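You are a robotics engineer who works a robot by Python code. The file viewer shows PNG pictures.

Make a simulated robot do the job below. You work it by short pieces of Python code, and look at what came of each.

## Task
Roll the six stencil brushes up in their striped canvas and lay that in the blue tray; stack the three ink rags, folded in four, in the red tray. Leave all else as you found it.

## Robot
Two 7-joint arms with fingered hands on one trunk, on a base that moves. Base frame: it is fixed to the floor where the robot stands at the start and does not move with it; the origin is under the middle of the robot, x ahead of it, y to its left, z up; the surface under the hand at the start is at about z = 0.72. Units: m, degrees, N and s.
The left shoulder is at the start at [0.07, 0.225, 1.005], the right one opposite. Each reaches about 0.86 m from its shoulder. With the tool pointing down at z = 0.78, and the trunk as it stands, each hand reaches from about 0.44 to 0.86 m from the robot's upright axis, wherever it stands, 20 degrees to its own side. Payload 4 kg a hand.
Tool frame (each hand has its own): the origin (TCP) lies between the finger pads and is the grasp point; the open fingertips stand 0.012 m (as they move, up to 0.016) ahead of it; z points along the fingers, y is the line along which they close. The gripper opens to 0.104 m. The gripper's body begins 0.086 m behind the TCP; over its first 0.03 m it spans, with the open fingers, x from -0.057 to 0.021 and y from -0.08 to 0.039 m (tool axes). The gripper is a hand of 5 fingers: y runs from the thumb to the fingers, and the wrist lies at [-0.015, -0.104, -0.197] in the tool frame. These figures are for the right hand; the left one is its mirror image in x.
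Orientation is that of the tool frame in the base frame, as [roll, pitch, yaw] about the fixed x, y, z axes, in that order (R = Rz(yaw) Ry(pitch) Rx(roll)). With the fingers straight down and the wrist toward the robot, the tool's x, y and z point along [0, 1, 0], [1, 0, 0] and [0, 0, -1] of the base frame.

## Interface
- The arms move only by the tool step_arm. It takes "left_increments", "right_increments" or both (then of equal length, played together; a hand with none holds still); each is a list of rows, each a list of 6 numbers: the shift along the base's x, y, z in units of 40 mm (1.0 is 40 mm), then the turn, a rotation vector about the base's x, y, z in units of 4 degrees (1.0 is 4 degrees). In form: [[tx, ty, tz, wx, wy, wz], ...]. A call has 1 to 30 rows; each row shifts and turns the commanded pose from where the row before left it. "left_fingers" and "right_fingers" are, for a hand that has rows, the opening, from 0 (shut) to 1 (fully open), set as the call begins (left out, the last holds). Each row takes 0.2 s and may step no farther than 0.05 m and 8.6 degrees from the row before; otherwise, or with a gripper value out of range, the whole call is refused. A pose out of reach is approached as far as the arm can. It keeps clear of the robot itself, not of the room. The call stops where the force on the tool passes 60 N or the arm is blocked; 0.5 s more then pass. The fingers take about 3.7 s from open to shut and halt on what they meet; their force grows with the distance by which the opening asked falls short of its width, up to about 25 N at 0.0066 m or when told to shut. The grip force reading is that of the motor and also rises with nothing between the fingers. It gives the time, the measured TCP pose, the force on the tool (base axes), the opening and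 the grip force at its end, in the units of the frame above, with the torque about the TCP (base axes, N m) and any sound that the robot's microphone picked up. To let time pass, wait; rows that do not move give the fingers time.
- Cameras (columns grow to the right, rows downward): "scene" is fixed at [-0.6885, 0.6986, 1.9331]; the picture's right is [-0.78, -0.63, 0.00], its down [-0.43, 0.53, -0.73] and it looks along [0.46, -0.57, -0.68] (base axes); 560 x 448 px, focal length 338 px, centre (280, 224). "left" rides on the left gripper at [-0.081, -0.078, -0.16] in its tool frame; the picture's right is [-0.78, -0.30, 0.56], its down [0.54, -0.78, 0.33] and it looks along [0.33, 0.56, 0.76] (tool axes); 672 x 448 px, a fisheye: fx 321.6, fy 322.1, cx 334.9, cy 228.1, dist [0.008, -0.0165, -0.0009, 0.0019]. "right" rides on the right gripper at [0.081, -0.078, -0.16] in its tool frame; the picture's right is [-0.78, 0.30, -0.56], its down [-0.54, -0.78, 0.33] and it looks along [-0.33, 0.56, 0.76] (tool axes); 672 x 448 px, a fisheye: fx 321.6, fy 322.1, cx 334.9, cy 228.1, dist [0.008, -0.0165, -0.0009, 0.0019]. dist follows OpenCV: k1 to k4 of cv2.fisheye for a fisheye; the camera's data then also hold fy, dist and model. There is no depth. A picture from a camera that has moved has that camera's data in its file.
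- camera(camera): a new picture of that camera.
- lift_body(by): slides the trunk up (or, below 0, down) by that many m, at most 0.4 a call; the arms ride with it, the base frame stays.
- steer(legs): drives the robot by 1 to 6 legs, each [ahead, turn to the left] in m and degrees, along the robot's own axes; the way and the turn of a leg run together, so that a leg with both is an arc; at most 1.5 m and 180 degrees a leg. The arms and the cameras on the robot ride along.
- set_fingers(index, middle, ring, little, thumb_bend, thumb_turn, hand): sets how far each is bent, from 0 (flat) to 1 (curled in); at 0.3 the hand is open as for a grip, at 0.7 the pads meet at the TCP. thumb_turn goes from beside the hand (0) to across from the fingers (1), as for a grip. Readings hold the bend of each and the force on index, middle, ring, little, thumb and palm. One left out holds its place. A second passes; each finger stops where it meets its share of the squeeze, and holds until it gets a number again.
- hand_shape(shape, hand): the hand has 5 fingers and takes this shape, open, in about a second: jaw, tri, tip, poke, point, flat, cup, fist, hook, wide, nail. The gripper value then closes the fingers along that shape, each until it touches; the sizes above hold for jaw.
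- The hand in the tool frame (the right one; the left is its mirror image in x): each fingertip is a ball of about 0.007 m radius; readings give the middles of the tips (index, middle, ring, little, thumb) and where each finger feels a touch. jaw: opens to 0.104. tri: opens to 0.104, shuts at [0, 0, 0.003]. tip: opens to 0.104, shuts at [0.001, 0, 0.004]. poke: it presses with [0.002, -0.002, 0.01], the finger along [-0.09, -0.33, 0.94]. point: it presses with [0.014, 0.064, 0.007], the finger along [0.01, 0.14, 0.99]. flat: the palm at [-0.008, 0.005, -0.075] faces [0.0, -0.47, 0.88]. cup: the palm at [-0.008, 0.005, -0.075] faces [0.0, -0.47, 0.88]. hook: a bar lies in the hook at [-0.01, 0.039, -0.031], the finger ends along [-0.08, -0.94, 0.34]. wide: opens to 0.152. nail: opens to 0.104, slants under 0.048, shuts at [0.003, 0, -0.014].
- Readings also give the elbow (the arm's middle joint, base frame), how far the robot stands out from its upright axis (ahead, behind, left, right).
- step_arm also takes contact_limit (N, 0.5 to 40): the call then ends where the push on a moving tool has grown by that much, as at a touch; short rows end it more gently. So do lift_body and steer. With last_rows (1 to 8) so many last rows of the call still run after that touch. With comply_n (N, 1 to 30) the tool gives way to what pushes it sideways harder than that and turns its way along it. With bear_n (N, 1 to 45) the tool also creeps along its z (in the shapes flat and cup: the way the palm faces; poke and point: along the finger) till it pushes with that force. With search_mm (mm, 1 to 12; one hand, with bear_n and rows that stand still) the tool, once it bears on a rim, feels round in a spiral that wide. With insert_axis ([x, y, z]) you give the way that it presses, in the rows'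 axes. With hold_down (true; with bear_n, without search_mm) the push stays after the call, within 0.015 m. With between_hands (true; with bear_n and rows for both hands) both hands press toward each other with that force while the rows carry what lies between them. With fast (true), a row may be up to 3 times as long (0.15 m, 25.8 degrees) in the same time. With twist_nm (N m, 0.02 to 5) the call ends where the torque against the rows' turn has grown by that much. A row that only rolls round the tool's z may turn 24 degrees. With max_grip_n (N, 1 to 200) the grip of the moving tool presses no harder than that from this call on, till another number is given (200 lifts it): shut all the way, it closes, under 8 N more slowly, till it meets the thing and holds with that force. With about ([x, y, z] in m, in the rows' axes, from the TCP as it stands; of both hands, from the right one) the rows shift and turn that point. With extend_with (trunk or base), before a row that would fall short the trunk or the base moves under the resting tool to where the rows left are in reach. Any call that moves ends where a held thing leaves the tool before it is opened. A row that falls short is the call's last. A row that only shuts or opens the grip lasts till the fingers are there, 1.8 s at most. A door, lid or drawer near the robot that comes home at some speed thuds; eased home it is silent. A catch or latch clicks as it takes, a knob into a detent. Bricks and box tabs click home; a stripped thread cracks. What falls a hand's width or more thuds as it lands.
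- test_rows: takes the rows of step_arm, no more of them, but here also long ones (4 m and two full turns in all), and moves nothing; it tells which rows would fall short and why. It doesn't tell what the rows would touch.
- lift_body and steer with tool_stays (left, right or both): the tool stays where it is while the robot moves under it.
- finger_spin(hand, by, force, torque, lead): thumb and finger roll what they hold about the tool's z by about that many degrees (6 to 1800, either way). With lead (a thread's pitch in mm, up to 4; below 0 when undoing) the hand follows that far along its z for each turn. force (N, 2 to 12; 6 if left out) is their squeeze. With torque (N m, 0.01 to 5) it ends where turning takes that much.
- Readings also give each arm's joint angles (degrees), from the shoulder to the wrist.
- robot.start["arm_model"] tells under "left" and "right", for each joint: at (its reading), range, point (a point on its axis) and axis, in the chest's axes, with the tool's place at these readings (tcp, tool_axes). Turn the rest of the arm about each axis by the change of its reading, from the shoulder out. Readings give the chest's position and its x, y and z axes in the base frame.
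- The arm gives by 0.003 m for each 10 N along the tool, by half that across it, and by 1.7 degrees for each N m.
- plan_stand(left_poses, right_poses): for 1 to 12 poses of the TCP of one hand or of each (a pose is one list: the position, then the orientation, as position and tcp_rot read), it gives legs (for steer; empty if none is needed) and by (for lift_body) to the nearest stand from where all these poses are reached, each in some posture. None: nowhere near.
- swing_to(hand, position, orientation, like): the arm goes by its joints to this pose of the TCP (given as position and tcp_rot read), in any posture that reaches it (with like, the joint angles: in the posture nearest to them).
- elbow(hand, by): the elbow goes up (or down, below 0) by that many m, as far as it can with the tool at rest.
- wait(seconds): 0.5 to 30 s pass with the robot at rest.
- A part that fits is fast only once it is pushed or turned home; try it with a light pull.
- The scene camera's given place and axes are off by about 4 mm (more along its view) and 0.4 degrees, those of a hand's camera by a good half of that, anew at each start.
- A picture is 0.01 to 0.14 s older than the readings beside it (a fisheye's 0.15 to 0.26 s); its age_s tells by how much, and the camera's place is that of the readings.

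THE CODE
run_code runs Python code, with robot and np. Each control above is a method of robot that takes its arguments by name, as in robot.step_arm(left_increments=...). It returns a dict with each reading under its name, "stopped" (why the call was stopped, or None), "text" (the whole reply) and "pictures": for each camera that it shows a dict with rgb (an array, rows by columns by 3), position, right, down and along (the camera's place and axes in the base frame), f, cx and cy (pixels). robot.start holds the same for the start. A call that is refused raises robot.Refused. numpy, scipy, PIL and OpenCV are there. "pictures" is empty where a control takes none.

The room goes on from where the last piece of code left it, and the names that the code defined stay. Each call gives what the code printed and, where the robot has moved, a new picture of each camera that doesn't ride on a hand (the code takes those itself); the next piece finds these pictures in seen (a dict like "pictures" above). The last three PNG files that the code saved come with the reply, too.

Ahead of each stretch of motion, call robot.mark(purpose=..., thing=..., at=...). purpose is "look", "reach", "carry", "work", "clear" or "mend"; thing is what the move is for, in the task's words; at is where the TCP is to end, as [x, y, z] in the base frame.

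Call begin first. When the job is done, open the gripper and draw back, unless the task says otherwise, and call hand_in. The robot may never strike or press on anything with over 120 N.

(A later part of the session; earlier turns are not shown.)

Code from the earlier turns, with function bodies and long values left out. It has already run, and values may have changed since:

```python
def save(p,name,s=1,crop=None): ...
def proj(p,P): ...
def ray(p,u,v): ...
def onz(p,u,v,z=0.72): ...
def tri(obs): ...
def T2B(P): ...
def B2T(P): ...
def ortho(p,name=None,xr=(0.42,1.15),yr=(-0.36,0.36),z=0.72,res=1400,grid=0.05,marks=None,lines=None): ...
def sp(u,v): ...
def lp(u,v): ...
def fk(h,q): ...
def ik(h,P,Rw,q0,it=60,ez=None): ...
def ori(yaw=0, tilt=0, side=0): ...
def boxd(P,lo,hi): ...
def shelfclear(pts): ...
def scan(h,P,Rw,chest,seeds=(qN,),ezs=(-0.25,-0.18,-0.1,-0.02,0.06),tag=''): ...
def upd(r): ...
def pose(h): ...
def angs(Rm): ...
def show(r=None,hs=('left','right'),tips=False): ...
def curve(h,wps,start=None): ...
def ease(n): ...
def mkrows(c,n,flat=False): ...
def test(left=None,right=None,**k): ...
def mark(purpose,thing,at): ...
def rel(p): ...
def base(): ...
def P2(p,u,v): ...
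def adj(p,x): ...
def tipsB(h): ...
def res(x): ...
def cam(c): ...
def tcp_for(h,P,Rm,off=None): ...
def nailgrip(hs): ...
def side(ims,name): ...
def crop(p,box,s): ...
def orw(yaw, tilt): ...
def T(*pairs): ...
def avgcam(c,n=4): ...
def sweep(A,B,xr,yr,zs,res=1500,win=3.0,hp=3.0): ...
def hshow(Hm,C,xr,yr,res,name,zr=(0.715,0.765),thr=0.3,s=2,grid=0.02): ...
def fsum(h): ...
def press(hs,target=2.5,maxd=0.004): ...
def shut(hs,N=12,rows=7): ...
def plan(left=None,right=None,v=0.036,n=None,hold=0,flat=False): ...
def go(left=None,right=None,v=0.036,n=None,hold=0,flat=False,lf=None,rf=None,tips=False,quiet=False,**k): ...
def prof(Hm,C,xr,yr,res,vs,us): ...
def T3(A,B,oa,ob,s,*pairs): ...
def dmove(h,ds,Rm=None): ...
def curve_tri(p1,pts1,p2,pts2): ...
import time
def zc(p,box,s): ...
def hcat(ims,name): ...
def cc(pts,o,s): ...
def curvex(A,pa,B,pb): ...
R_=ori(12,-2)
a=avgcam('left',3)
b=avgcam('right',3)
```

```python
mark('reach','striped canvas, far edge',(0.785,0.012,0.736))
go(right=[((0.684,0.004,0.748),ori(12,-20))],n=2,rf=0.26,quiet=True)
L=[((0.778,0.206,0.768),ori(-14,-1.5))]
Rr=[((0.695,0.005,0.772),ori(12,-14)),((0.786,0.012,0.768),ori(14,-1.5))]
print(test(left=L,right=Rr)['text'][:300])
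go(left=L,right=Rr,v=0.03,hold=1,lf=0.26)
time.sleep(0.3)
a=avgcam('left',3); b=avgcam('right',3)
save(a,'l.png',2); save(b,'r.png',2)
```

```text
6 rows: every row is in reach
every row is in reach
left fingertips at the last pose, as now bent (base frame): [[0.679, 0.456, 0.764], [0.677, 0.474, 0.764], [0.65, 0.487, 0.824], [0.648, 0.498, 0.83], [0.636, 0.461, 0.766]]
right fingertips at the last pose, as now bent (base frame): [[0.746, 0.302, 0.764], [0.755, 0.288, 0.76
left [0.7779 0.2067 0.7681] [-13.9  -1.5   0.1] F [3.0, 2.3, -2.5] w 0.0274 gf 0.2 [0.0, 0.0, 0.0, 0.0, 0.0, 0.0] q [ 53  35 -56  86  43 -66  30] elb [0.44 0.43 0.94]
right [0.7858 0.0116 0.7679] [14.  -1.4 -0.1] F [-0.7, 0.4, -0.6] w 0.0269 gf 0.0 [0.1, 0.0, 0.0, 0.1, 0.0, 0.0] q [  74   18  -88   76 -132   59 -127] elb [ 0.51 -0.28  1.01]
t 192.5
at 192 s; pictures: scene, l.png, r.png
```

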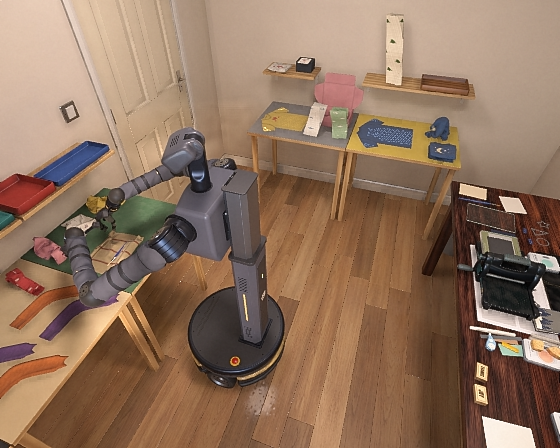

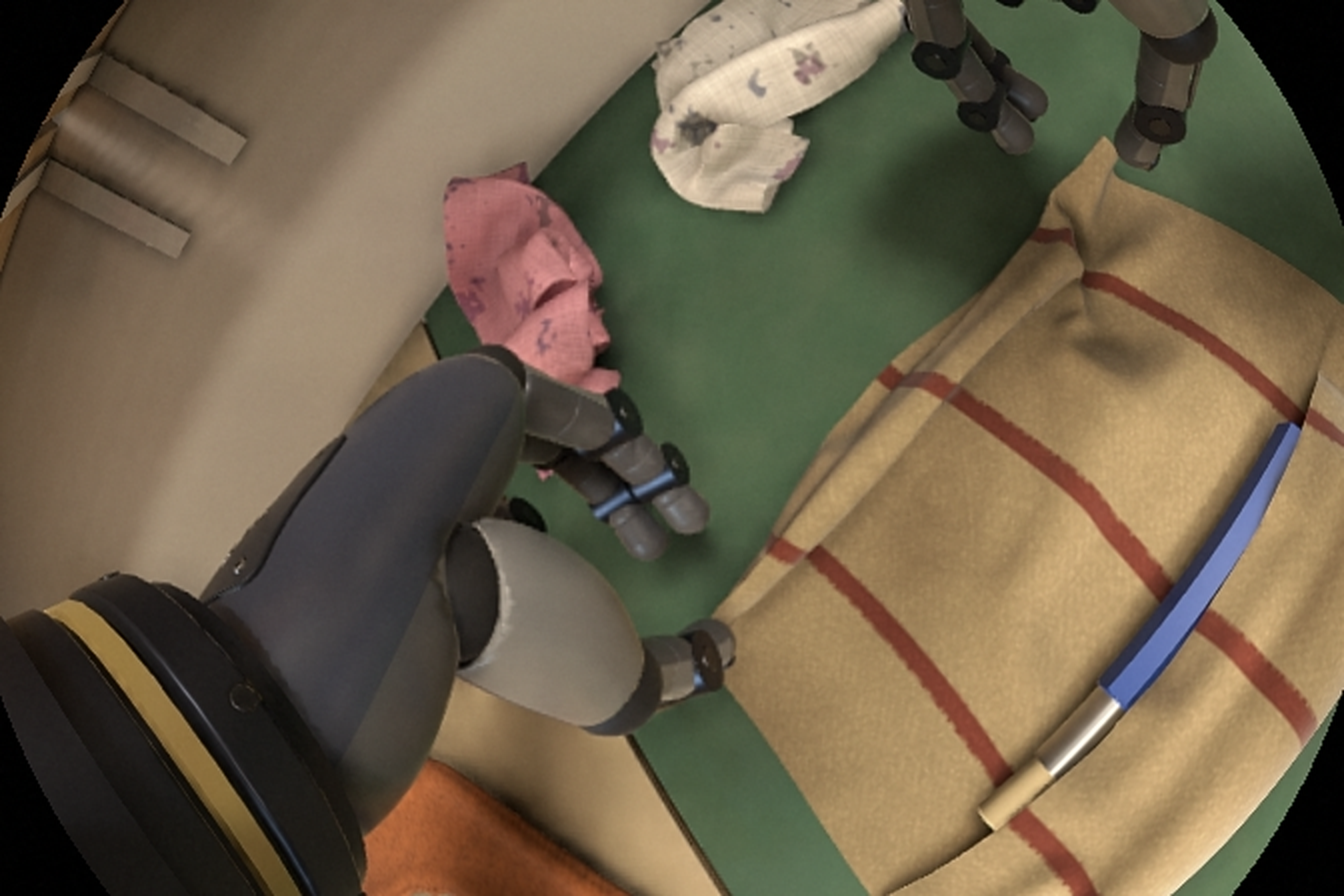

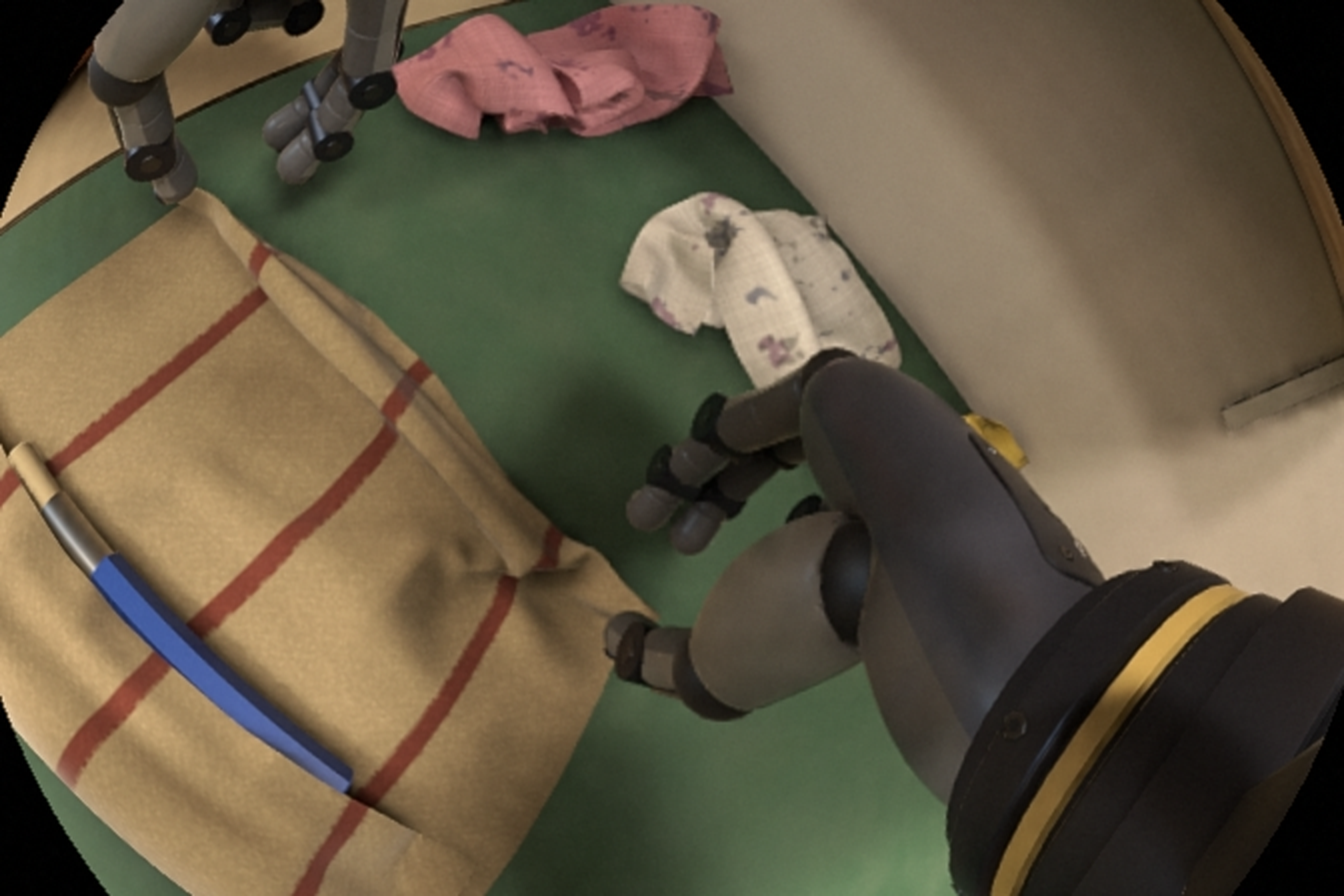

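```python
ortho(a,'oa.png',xr=(0.70,0.84),yr=(-0.05,0.27),z=0.735,res=4000,grid=0.02)
ortho(b,'ob.png',xr=(0.70,0.84),yr=(-0.05,0.27),z=0.735,res=4000,grid=0.02)
```

```text
at 192 s; pictures: oa.png, ob.png
```

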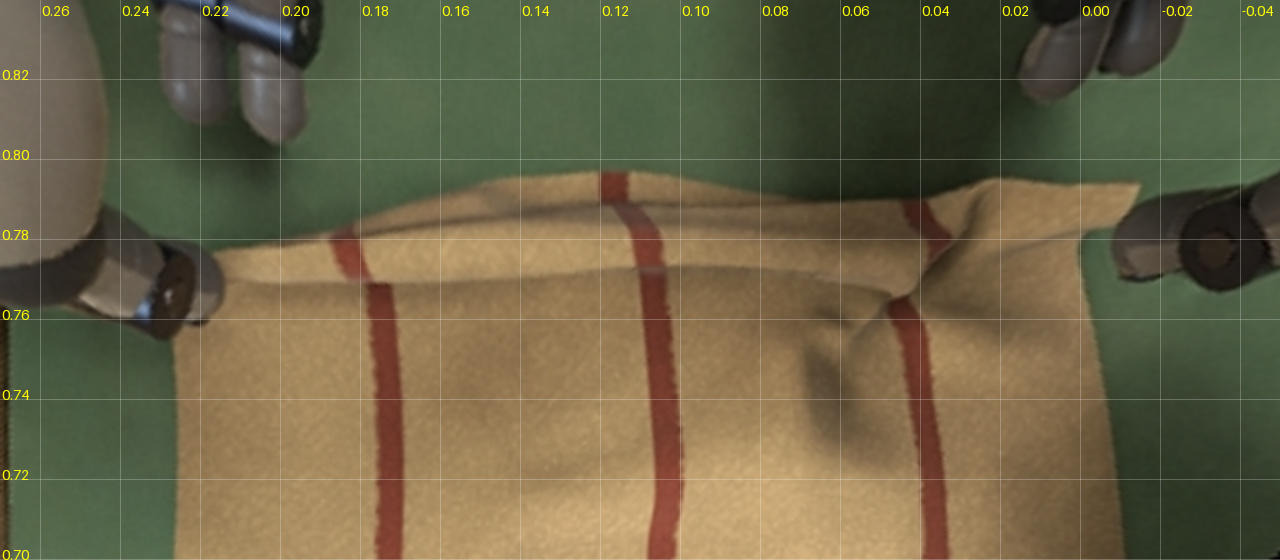

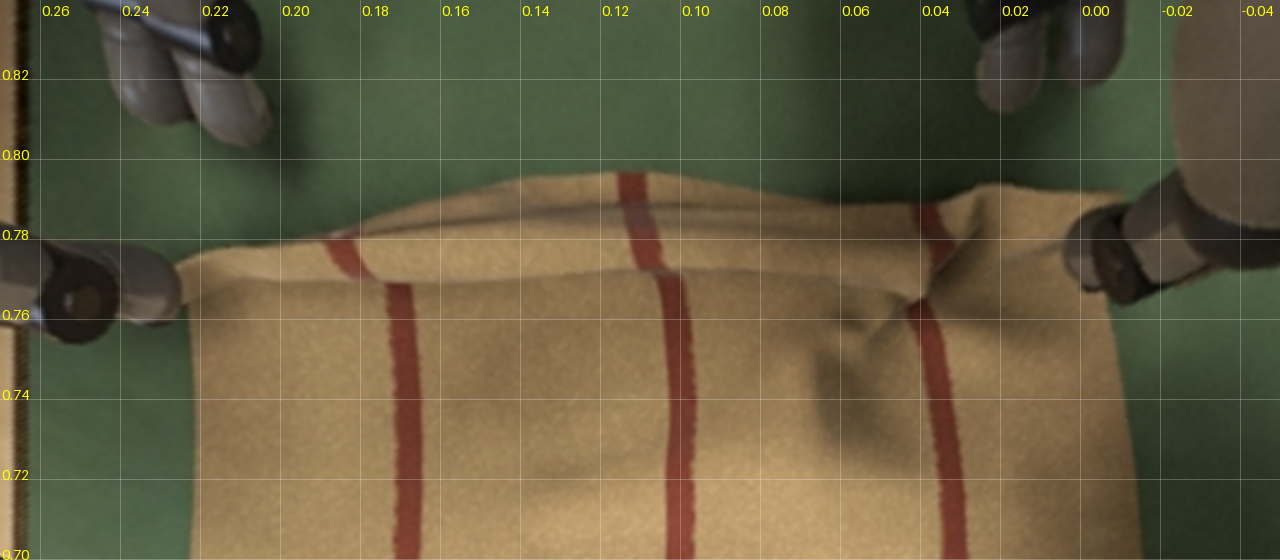

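```python
RL=ori(-14,-1.5);RR=ori(14,-1.5)
go(left=[((0.7765,0.205,0.7348),RL)],right=[((0.787,0.016,0.7352),RR)],v=0.02)
shut(('left','right'),12,7)
mark('work','striped canvas, far flap',(0.77,0.016,0.77))
go(left=[((0.768,0.205,0.770),RL)],right=[((0.778,0.016,0.770),RR)],v=0.015)
time.sleep(0.3)
a=avgcam('left',2); b=avgcam('right',2)
save(a,'l.png',2); save(b,'r.png',2)
```

```text
left [0.7767 0.2045 0.7347] [-14.   -1.5   0.1] F [4.3, 3.5, -2.5] w 0.0274 gf 0.1 [0.0, 0.1, 0.0, 0.0, 0.1, 0.0] q [ 51  34 -57  84  41 -62  30] elb [0.44 0.43 0.92]
right [0.7869 0.0157 0.7354] [14.  -1.5 -0.2] F [0.2, 0.1, 0.2] w 0.0269 gf 0.0 [0.0, 0.0, 0.1, 0.0, 0.1, 0.0] q [  71   16  -89   72 -134   56 -127] elb [ 0.51 -0.27  0.99]
t 193.3
left [0.7766 0.2047 0.7352] [-13.9  -1.5   0.1] F [3.6, 2.8, -2.2] w 0.0 gf 12.0 [0.1, 0.1, 0.0, 0.0, 0.0, 0.0] q [ 51  34 -57  84  41 -62  30] elb [0.43 0.43 0.92]
   tips [[-0.009, 0.0034, 0.0051], [0.0056, 0.0028, 0.0058], [0.0247, -0.007, -0.0638], [0.0359, -0.0063, -0.0691], [-0.001, -0.0079, 0.0044]] [0.69, 0.7, 1.0, 1.0, 0.7, 1.0]
right [0.787  0.0159 0.7352] [14.  -1.6 -0.1] F [-0.1, 0.3, -0.1] w 0.0 gf 11.9 [0.0, 0.1, 0.1, 0.0, 0.0, 0.0] q [  71   16  -89   72 -134   56 -127] elb [ 0.51 -0.27  0.99]
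   tips [[0.0087, -0.0003, 0.0029], [-0.0065, 0.0016, 0.005], [-0.0252, -0.0077, -0.0627], [-0.0368, -0.0078, -0.0678], [0.0001, -0.0096, 0.0037]] [0.7, 0.71, 1.0, 1.0, 0.7, 1.0]
t 195.8
left [0.768 0.205 0.77 ] [-14.4  -1.3  -0.3] F [5.1, 3.1, -6.3] w 0.0 gf 11.7 [0.1, 0.0, 0.1, 0.1, 0.0, 0.1] q [ 52  36 -55  89  43 -67  30] elb [0.44 0.44 0.93]
right [0.7775 0.0158 0.7708] [14.  -1.5 -0.1] F [0.7, -0.5, -0.8] w 0.0 gf 11.8 [0.1, 0.1, 0.1, 0.0, 0.0, 0.0] q [  74   18  -88   78 -132   61 -126] elb [ 0.51 -0.28  1.01]
t 196.8
at 197 s; pictures: scene, l.png, r.png
```

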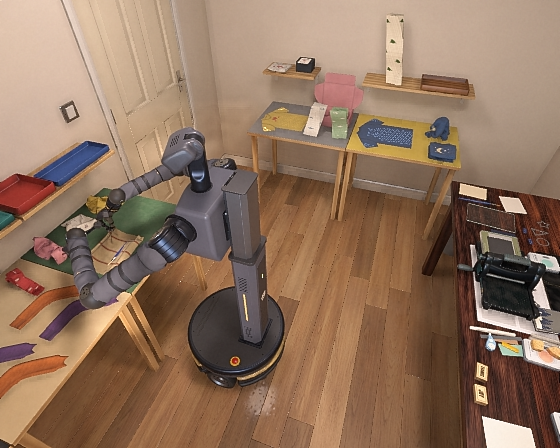

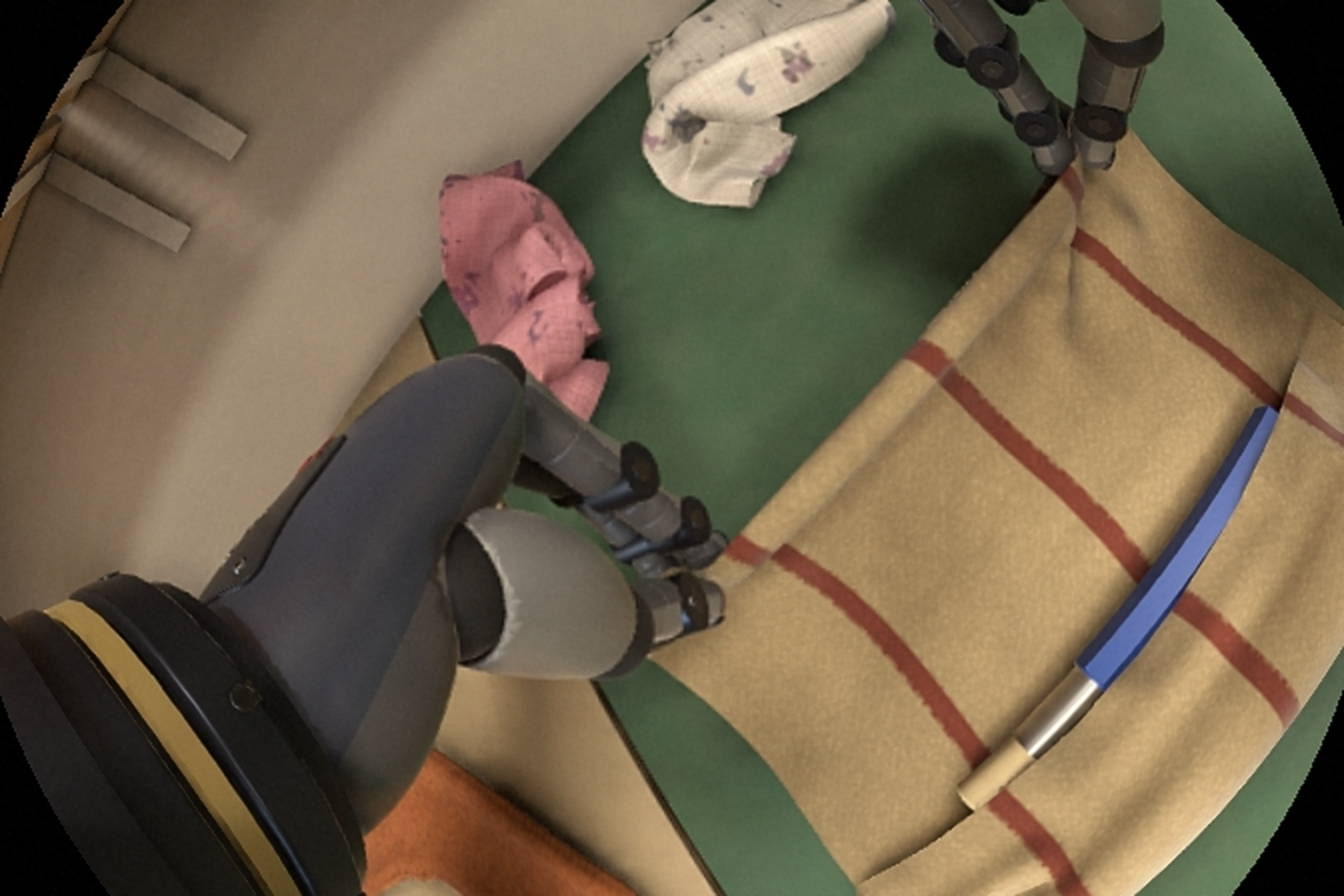

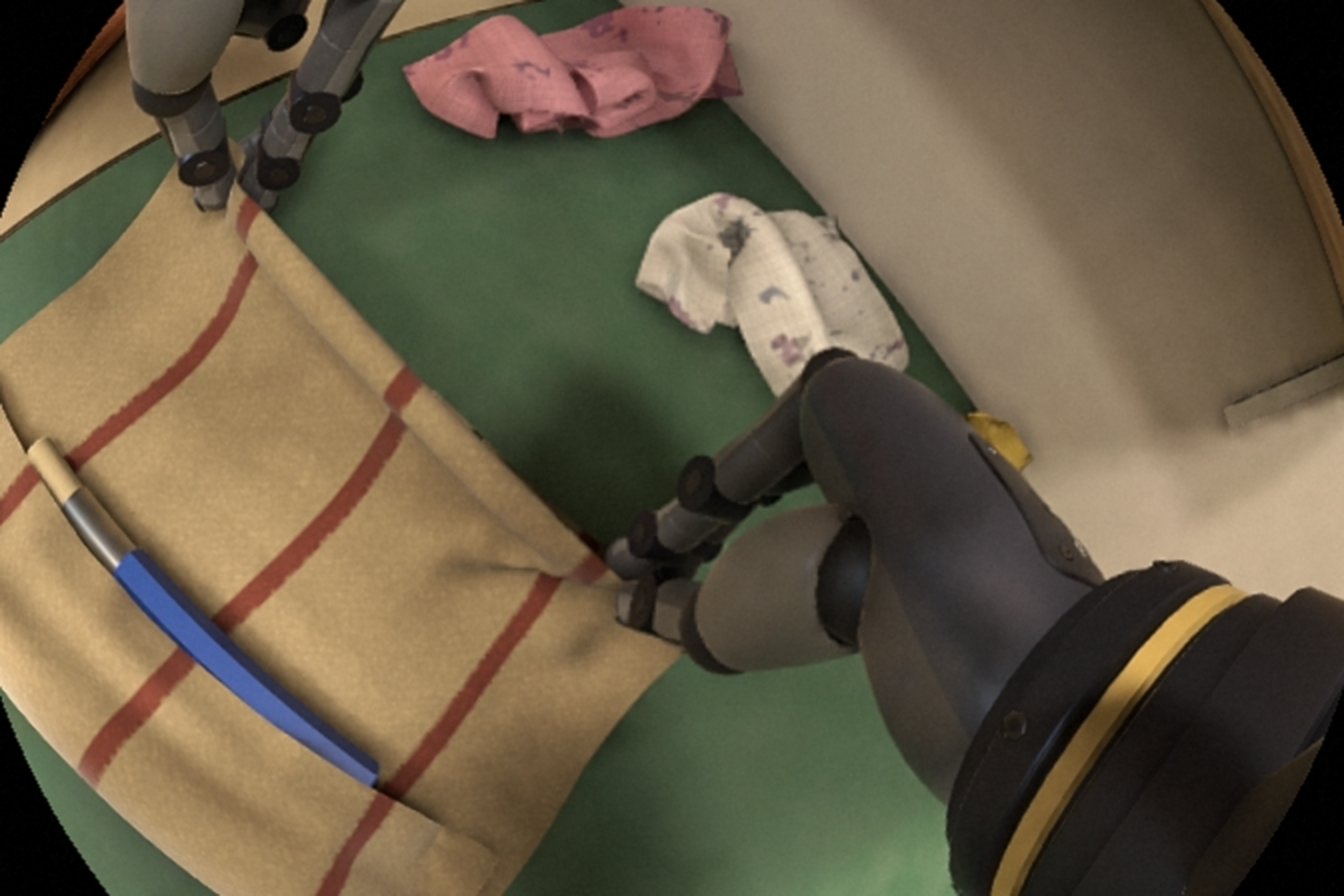

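```python
def both(pts,dl=(0,0,0),dr=(0,0,0),vl=0.205,vr=0.016,yl=-14,yr=14):
    L=[((p[0]+dl[0],vl+dl[1],p[1]+dl[2]),orw(yl,p[2])) for p in pts]
    Rr=[((p[0]+dr[0],vr+dr[1],p[1]+dr[2]),orw(yr,p[2])) for p in pts]
    return L,Rr
L,Rr=both([(0.735,0.812,-2),(0.690,0.838,-3),(0.655,0.846,-4)],dr=(0.003,0,0.004))
print(test(left=L,right=Rr)['text'][:100])
go(left=L,right=Rr,v=0.022,hold=1)
time.sleep(0.3)
a=avgcam('left',2); b=avgcam('right',2)
save(a,'l.png',2); save(b,'r.png',2)
```

```text
6 rows: every row is in reach
every row is in reach
left fingertips at the last pose, as now bent (base frame): [[0.548, 0.41, 0.8
left [0.6555 0.205  0.8459] [-13.5  -4.   -0.7] F [4.6, 2.5, -5.6] w 0.0 gf 11.9 [0.0, 0.0, 0.0, 0.1, 0.0, 0.0] q [ 52  47 -52 118  48 -84  44] elb [0.4  0.49 0.96]
right [0.6587 0.016  0.8489] [13.8 -3.7  0.7] F [0.7, 0.0, -0.5] w 0.0 gf 11.9 [0.1, 0.0, 0.1, 0.0, 0.1, 0.0] q [  79   27  -85  108 -130   80 -112] elb [ 0.5  -0.32  1.04]
t 199.0
at 201 s; pictures: scene, l.png, r.png
```

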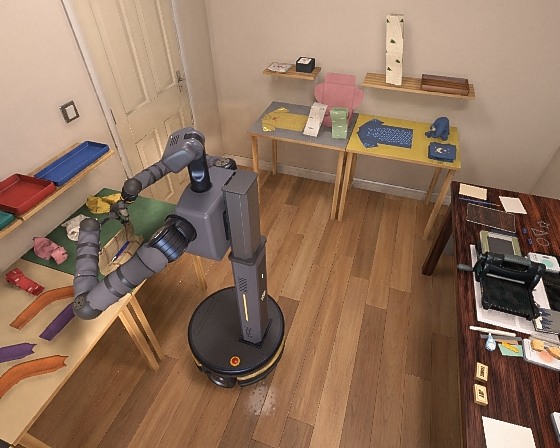

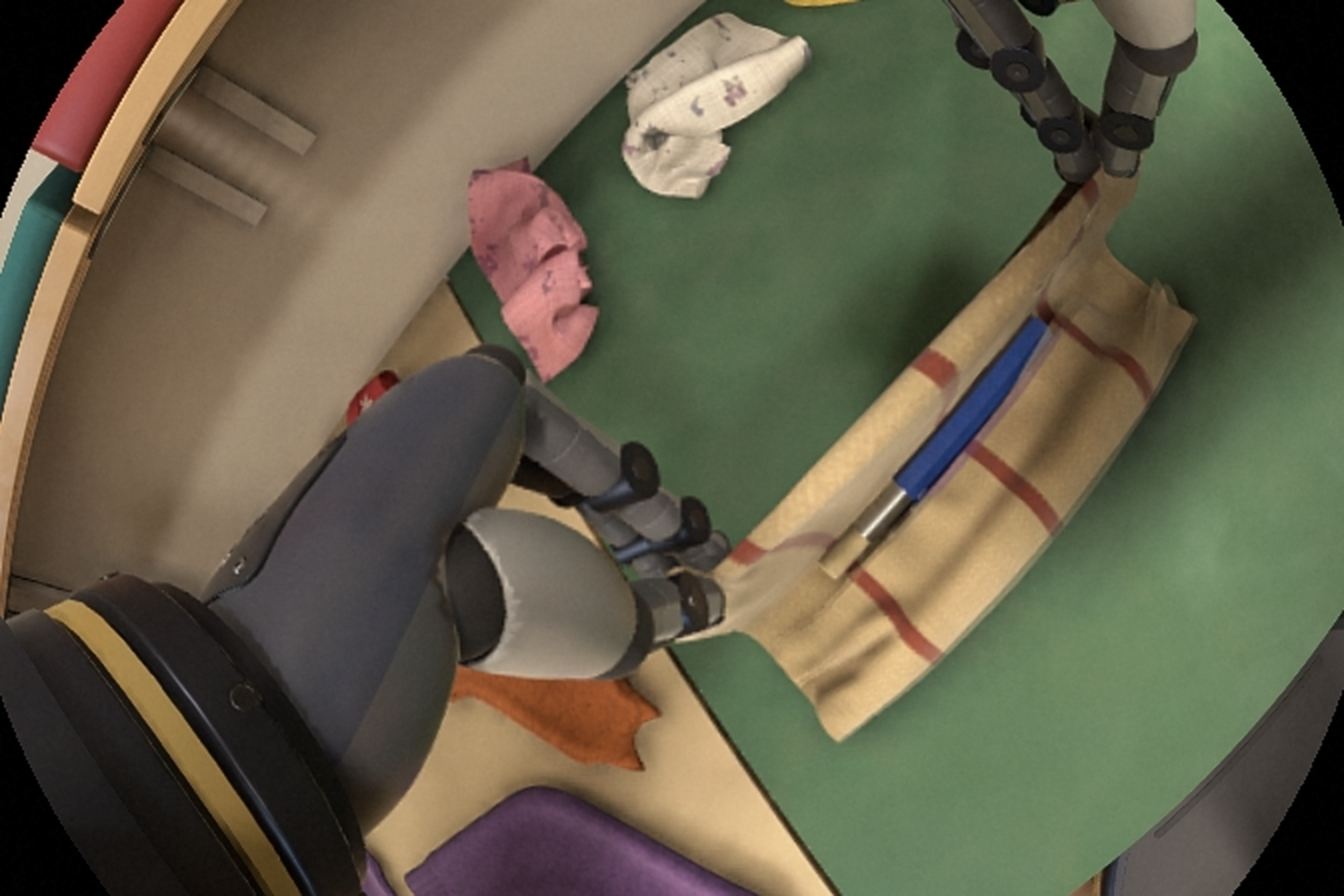

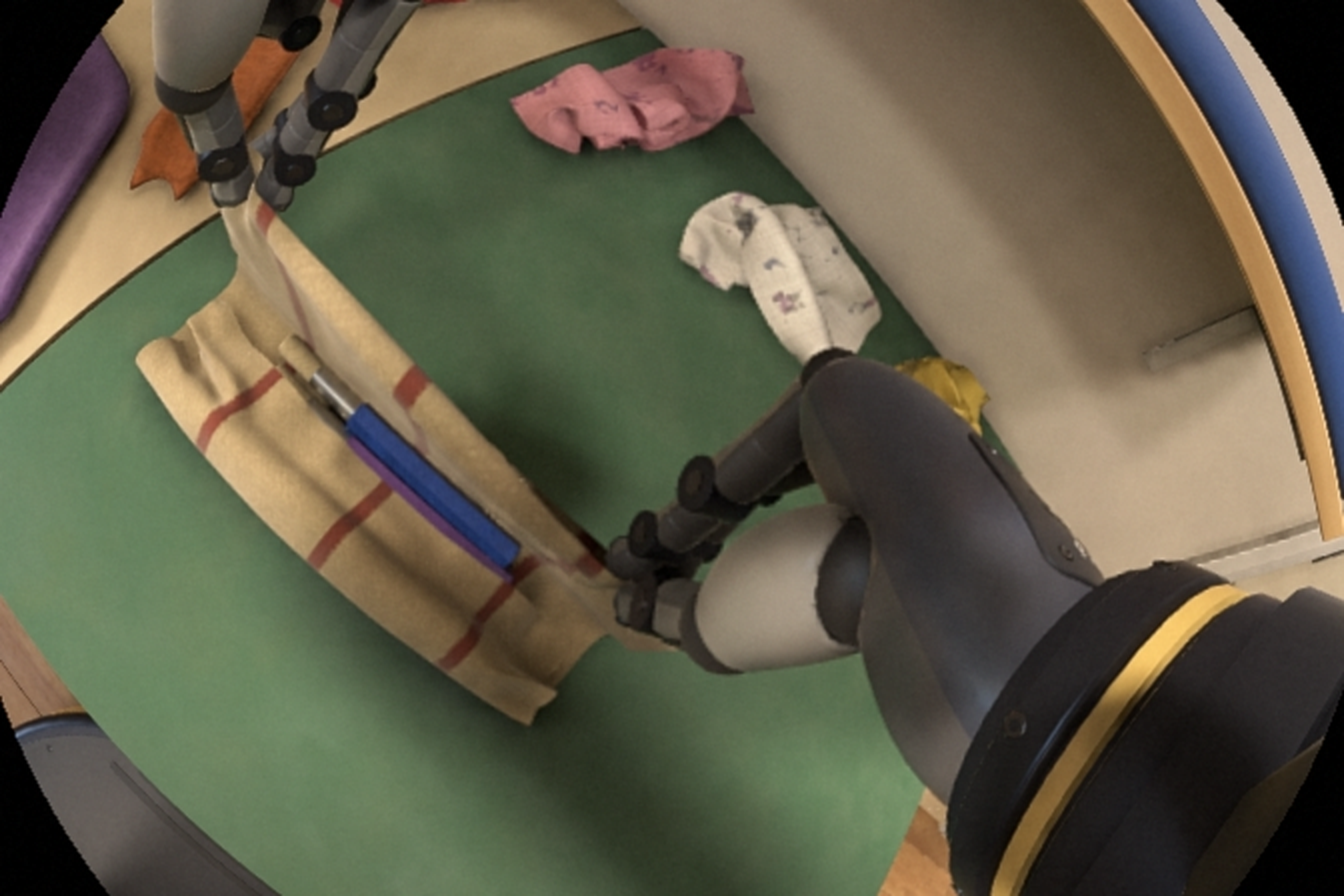

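```python
a=avgcam('left',4); b=avgcam('right',4)
ortho(a,'oa.png',xr=(0.56,0.72),yr=(-0.05,0.27),z=0.735,res=4000,grid=0.02)
ortho(b,'ob.png',xr=(0.56,0.72),yr=(-0.05,0.27),z=0.735,res=4000,grid=0.02)
print(B2T(a['position']),B2T(b['position']))
```

```text
[0.57448556 0.14377165 1.00953932] [0.57186162 0.07734753 1.02014942]
at 201 s; pictures: oa.png, ob.png
```

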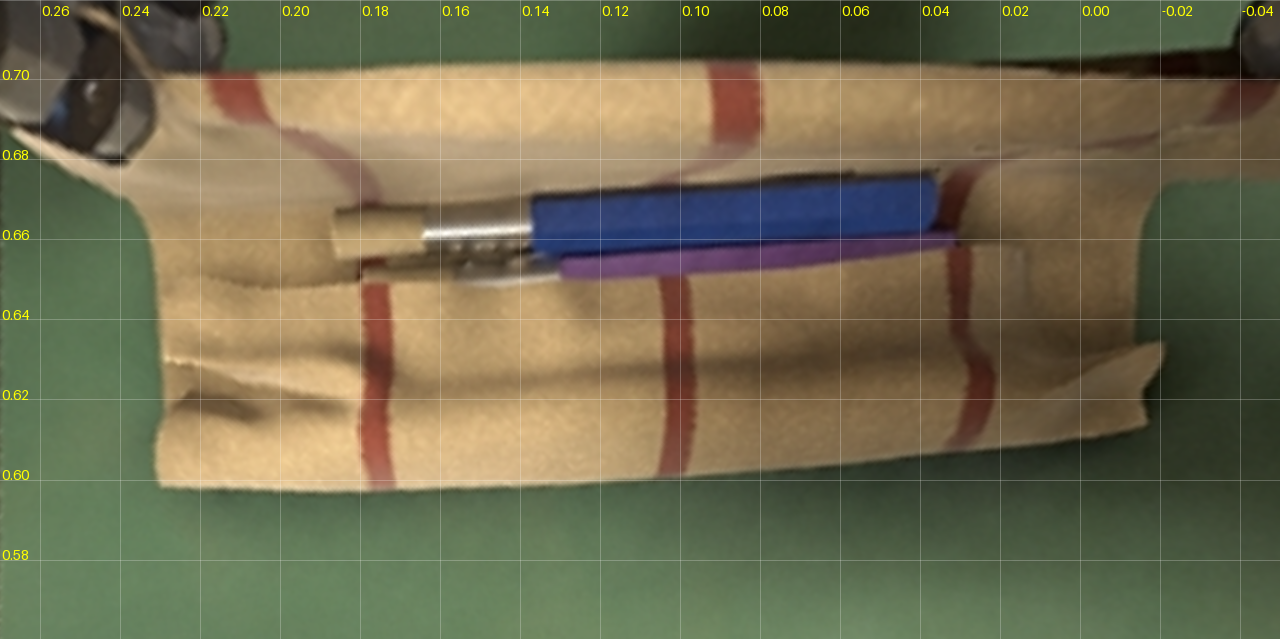

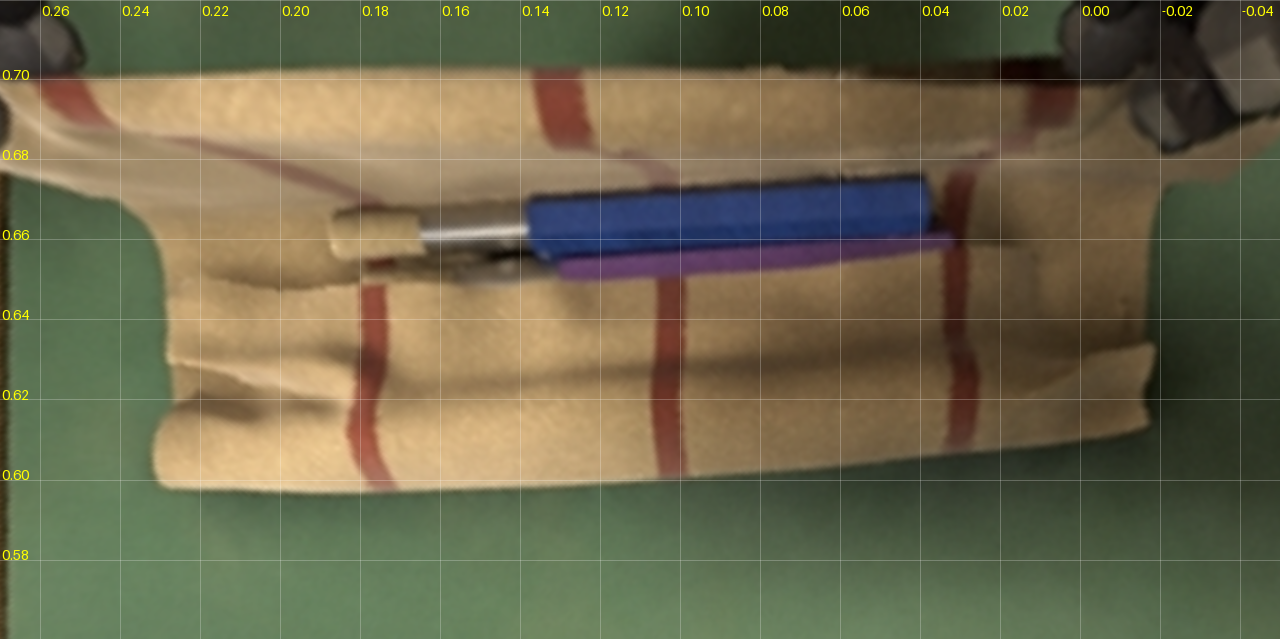

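```python
mark('mend','stencil brushes in the striped canvas',(0.772,0.205,0.74))
L=[((0.70,0.205,0.830),orw(-14,-3)),((0.748,0.205,0.790),orw(-14,-2)),((0.772,0.205,0.739),orw(-14,-1.5))]
Rr=[((0.705,0.016,0.833),orw(14,-6)),((0.756,0.016,0.793),orw(12,-12)),((0.784,0.016,0.742),orw(8,-20))]
print(test(left=L,right=Rr)['text'][:100])
go(left=L,right=Rr,v=0.03)
go(left=[((0.772,0.205,0.741),orw(-14,-1.5))],n=2,lf=0.3,quiet=True)
L=[((0.765,0.203,0.772),ori(-14,-1.5)),((0.69,0.15,0.79),ori(-6,-1.5)),((0.636,0.112,0.778),ori(-2,-1.5))]
print(test(left=L)['text'][:300])
go(left=L,v=0.03,lf=0.84,hold=2,tips=True)
time.sleep(0.3)
a=avgcam('left',3); b=avgcam('right',3)
save(a,'l.png',2); save(b,'r.png',2)
ortho(a,'oa.png',xr=(0.56,0.72),yr=(-0.05,0.27),z=0.733,res=4000,grid=0.02)
```

```text
6 rows: every row is in reach
every row is in reach
left fingertips at the last pose, as now bent (base frame): [[0.658, 0.45, 0.7
left [0.7724 0.2047 0.7382] [-14.5  -1.4  -0.5] F [2.9, 2.5, -1.3] w 0.0 gf 11.7 [0.1, 0.0, 0.0, 0.1, 0.0, 0.0] q [ 50  34 -56  85  41 -63  29] elb [0.43 0.43 0.92]
right [0.7832 0.0161 0.7423] [  8.6 -19.9   3.1] F [-1.7, 0.4, -0.2] w 0.0 gf 12.0 [0.0, 0.0, 0.1, 0.1, 0.0, 0.0] q [  74    7  -84   52 -113   68 -141] elb [ 0.52 -0.21  1.01]
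t 203.3
8 rows: every row is in reach
every row is in reach
left fingertips at the last pose, as now bent (base frame): [[0.582, 0.324, 0.774], [0.577, 0.342, 0.774], [0.545, 0.348, 0.836], [0.54, 0.358, 0.841], [0.535, 0.318, 0.776]]
left [0.6362 0.1123 0.7781] [-1.9 -1.4 -0. ] F [6.4, 3.3, -4.7] w 0.0858 gf 0.0 [0.1, 0.0, 0.1, 0.1, 0.1, 0.1] q [ 45  30 -61 116  23 -93  63] elb [0.42 0.41 0.89]
   tips [[-0.0092, 0.0508, 0.0038], [0.0083, 0.0491, 0.0035], [0.0249, -0.0076, -0.0545], [0.0356, -0.0096, -0.062], [0.0, -0.0525, 0.0033]] [0.37, 0.37, 0.95, 0.96, 0.37, 0.98]
t 206.5
at 207 s; pictures: scene, l.png, r.png, oa.png
```

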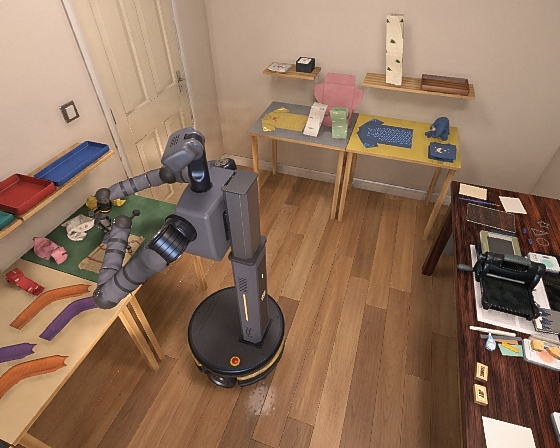

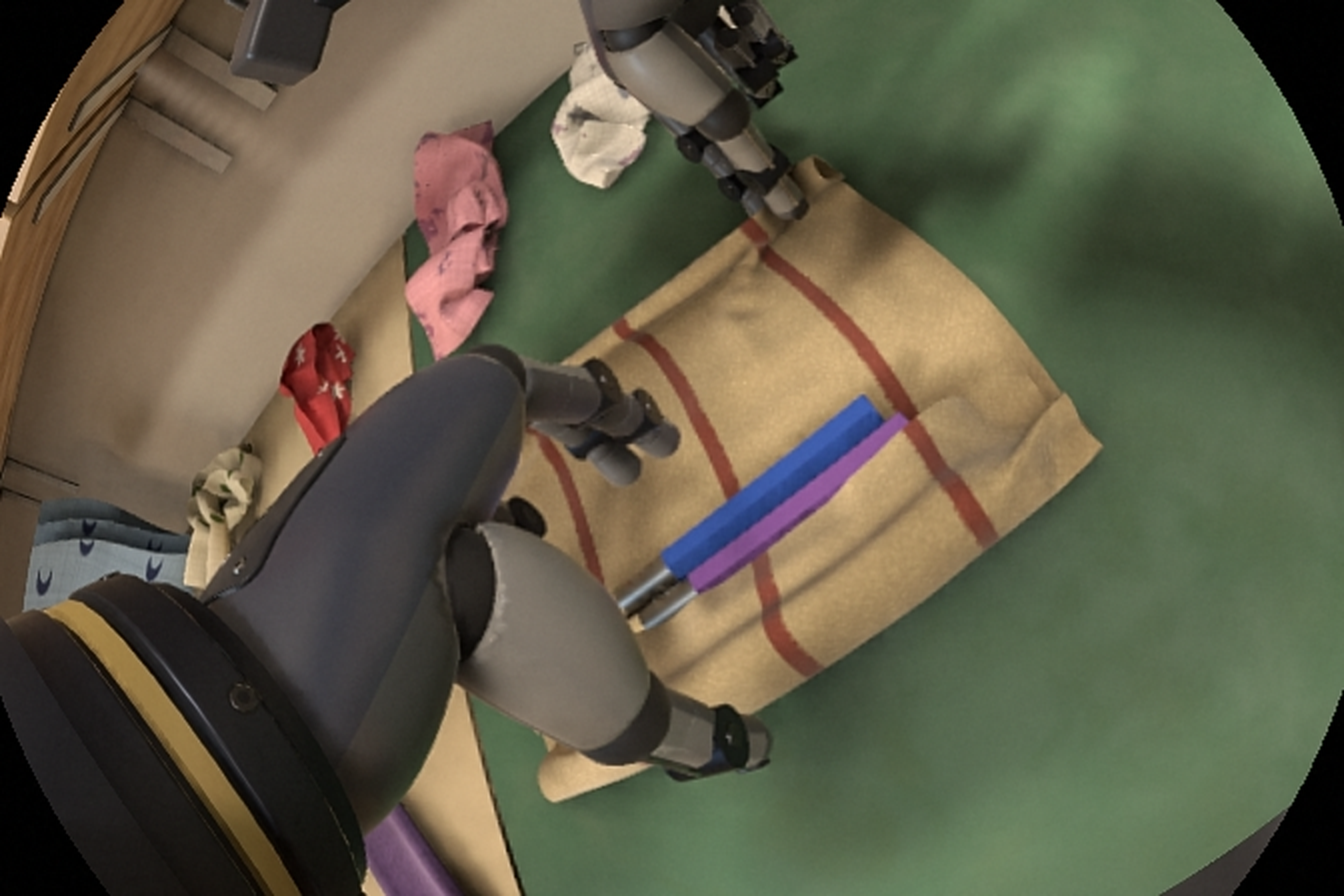

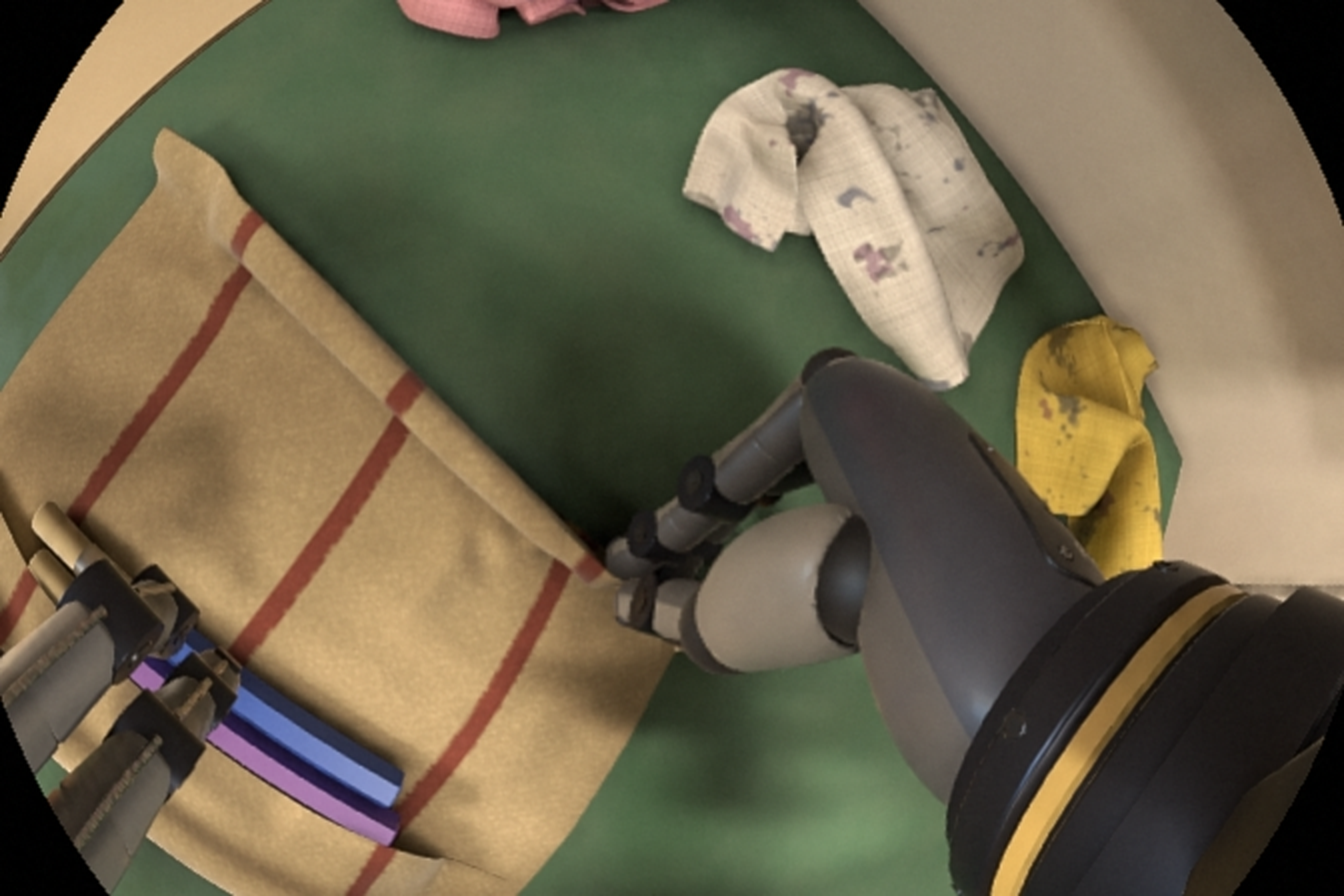

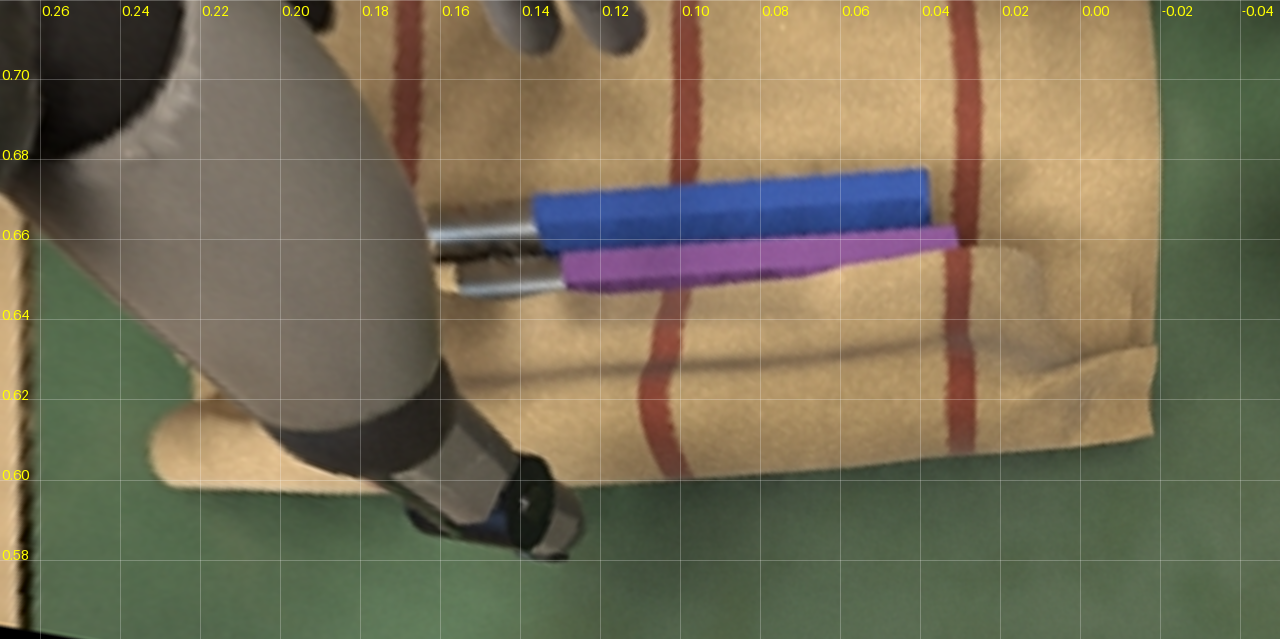

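```python
a=avgcam('left',6); b=avgcam('right',6)
zc(a,(300,180,560,360),5).save('z1.png'); zc(b,(0,240,280,448),5).save('z2.png')
print(B2T(a['position']),B2T(b['position']))
ortho(b,'ob.png',xr=(0.60,0.84),yr=(-0.05,0.27),z=0.733,res=4000,grid=0.02)
```

```text
[0.56175095 0.03398892 0.93782891] [0.7538178  0.08563791 0.92908232]
at 207 s; pictures: z1.png, z2.png, ob.png
```

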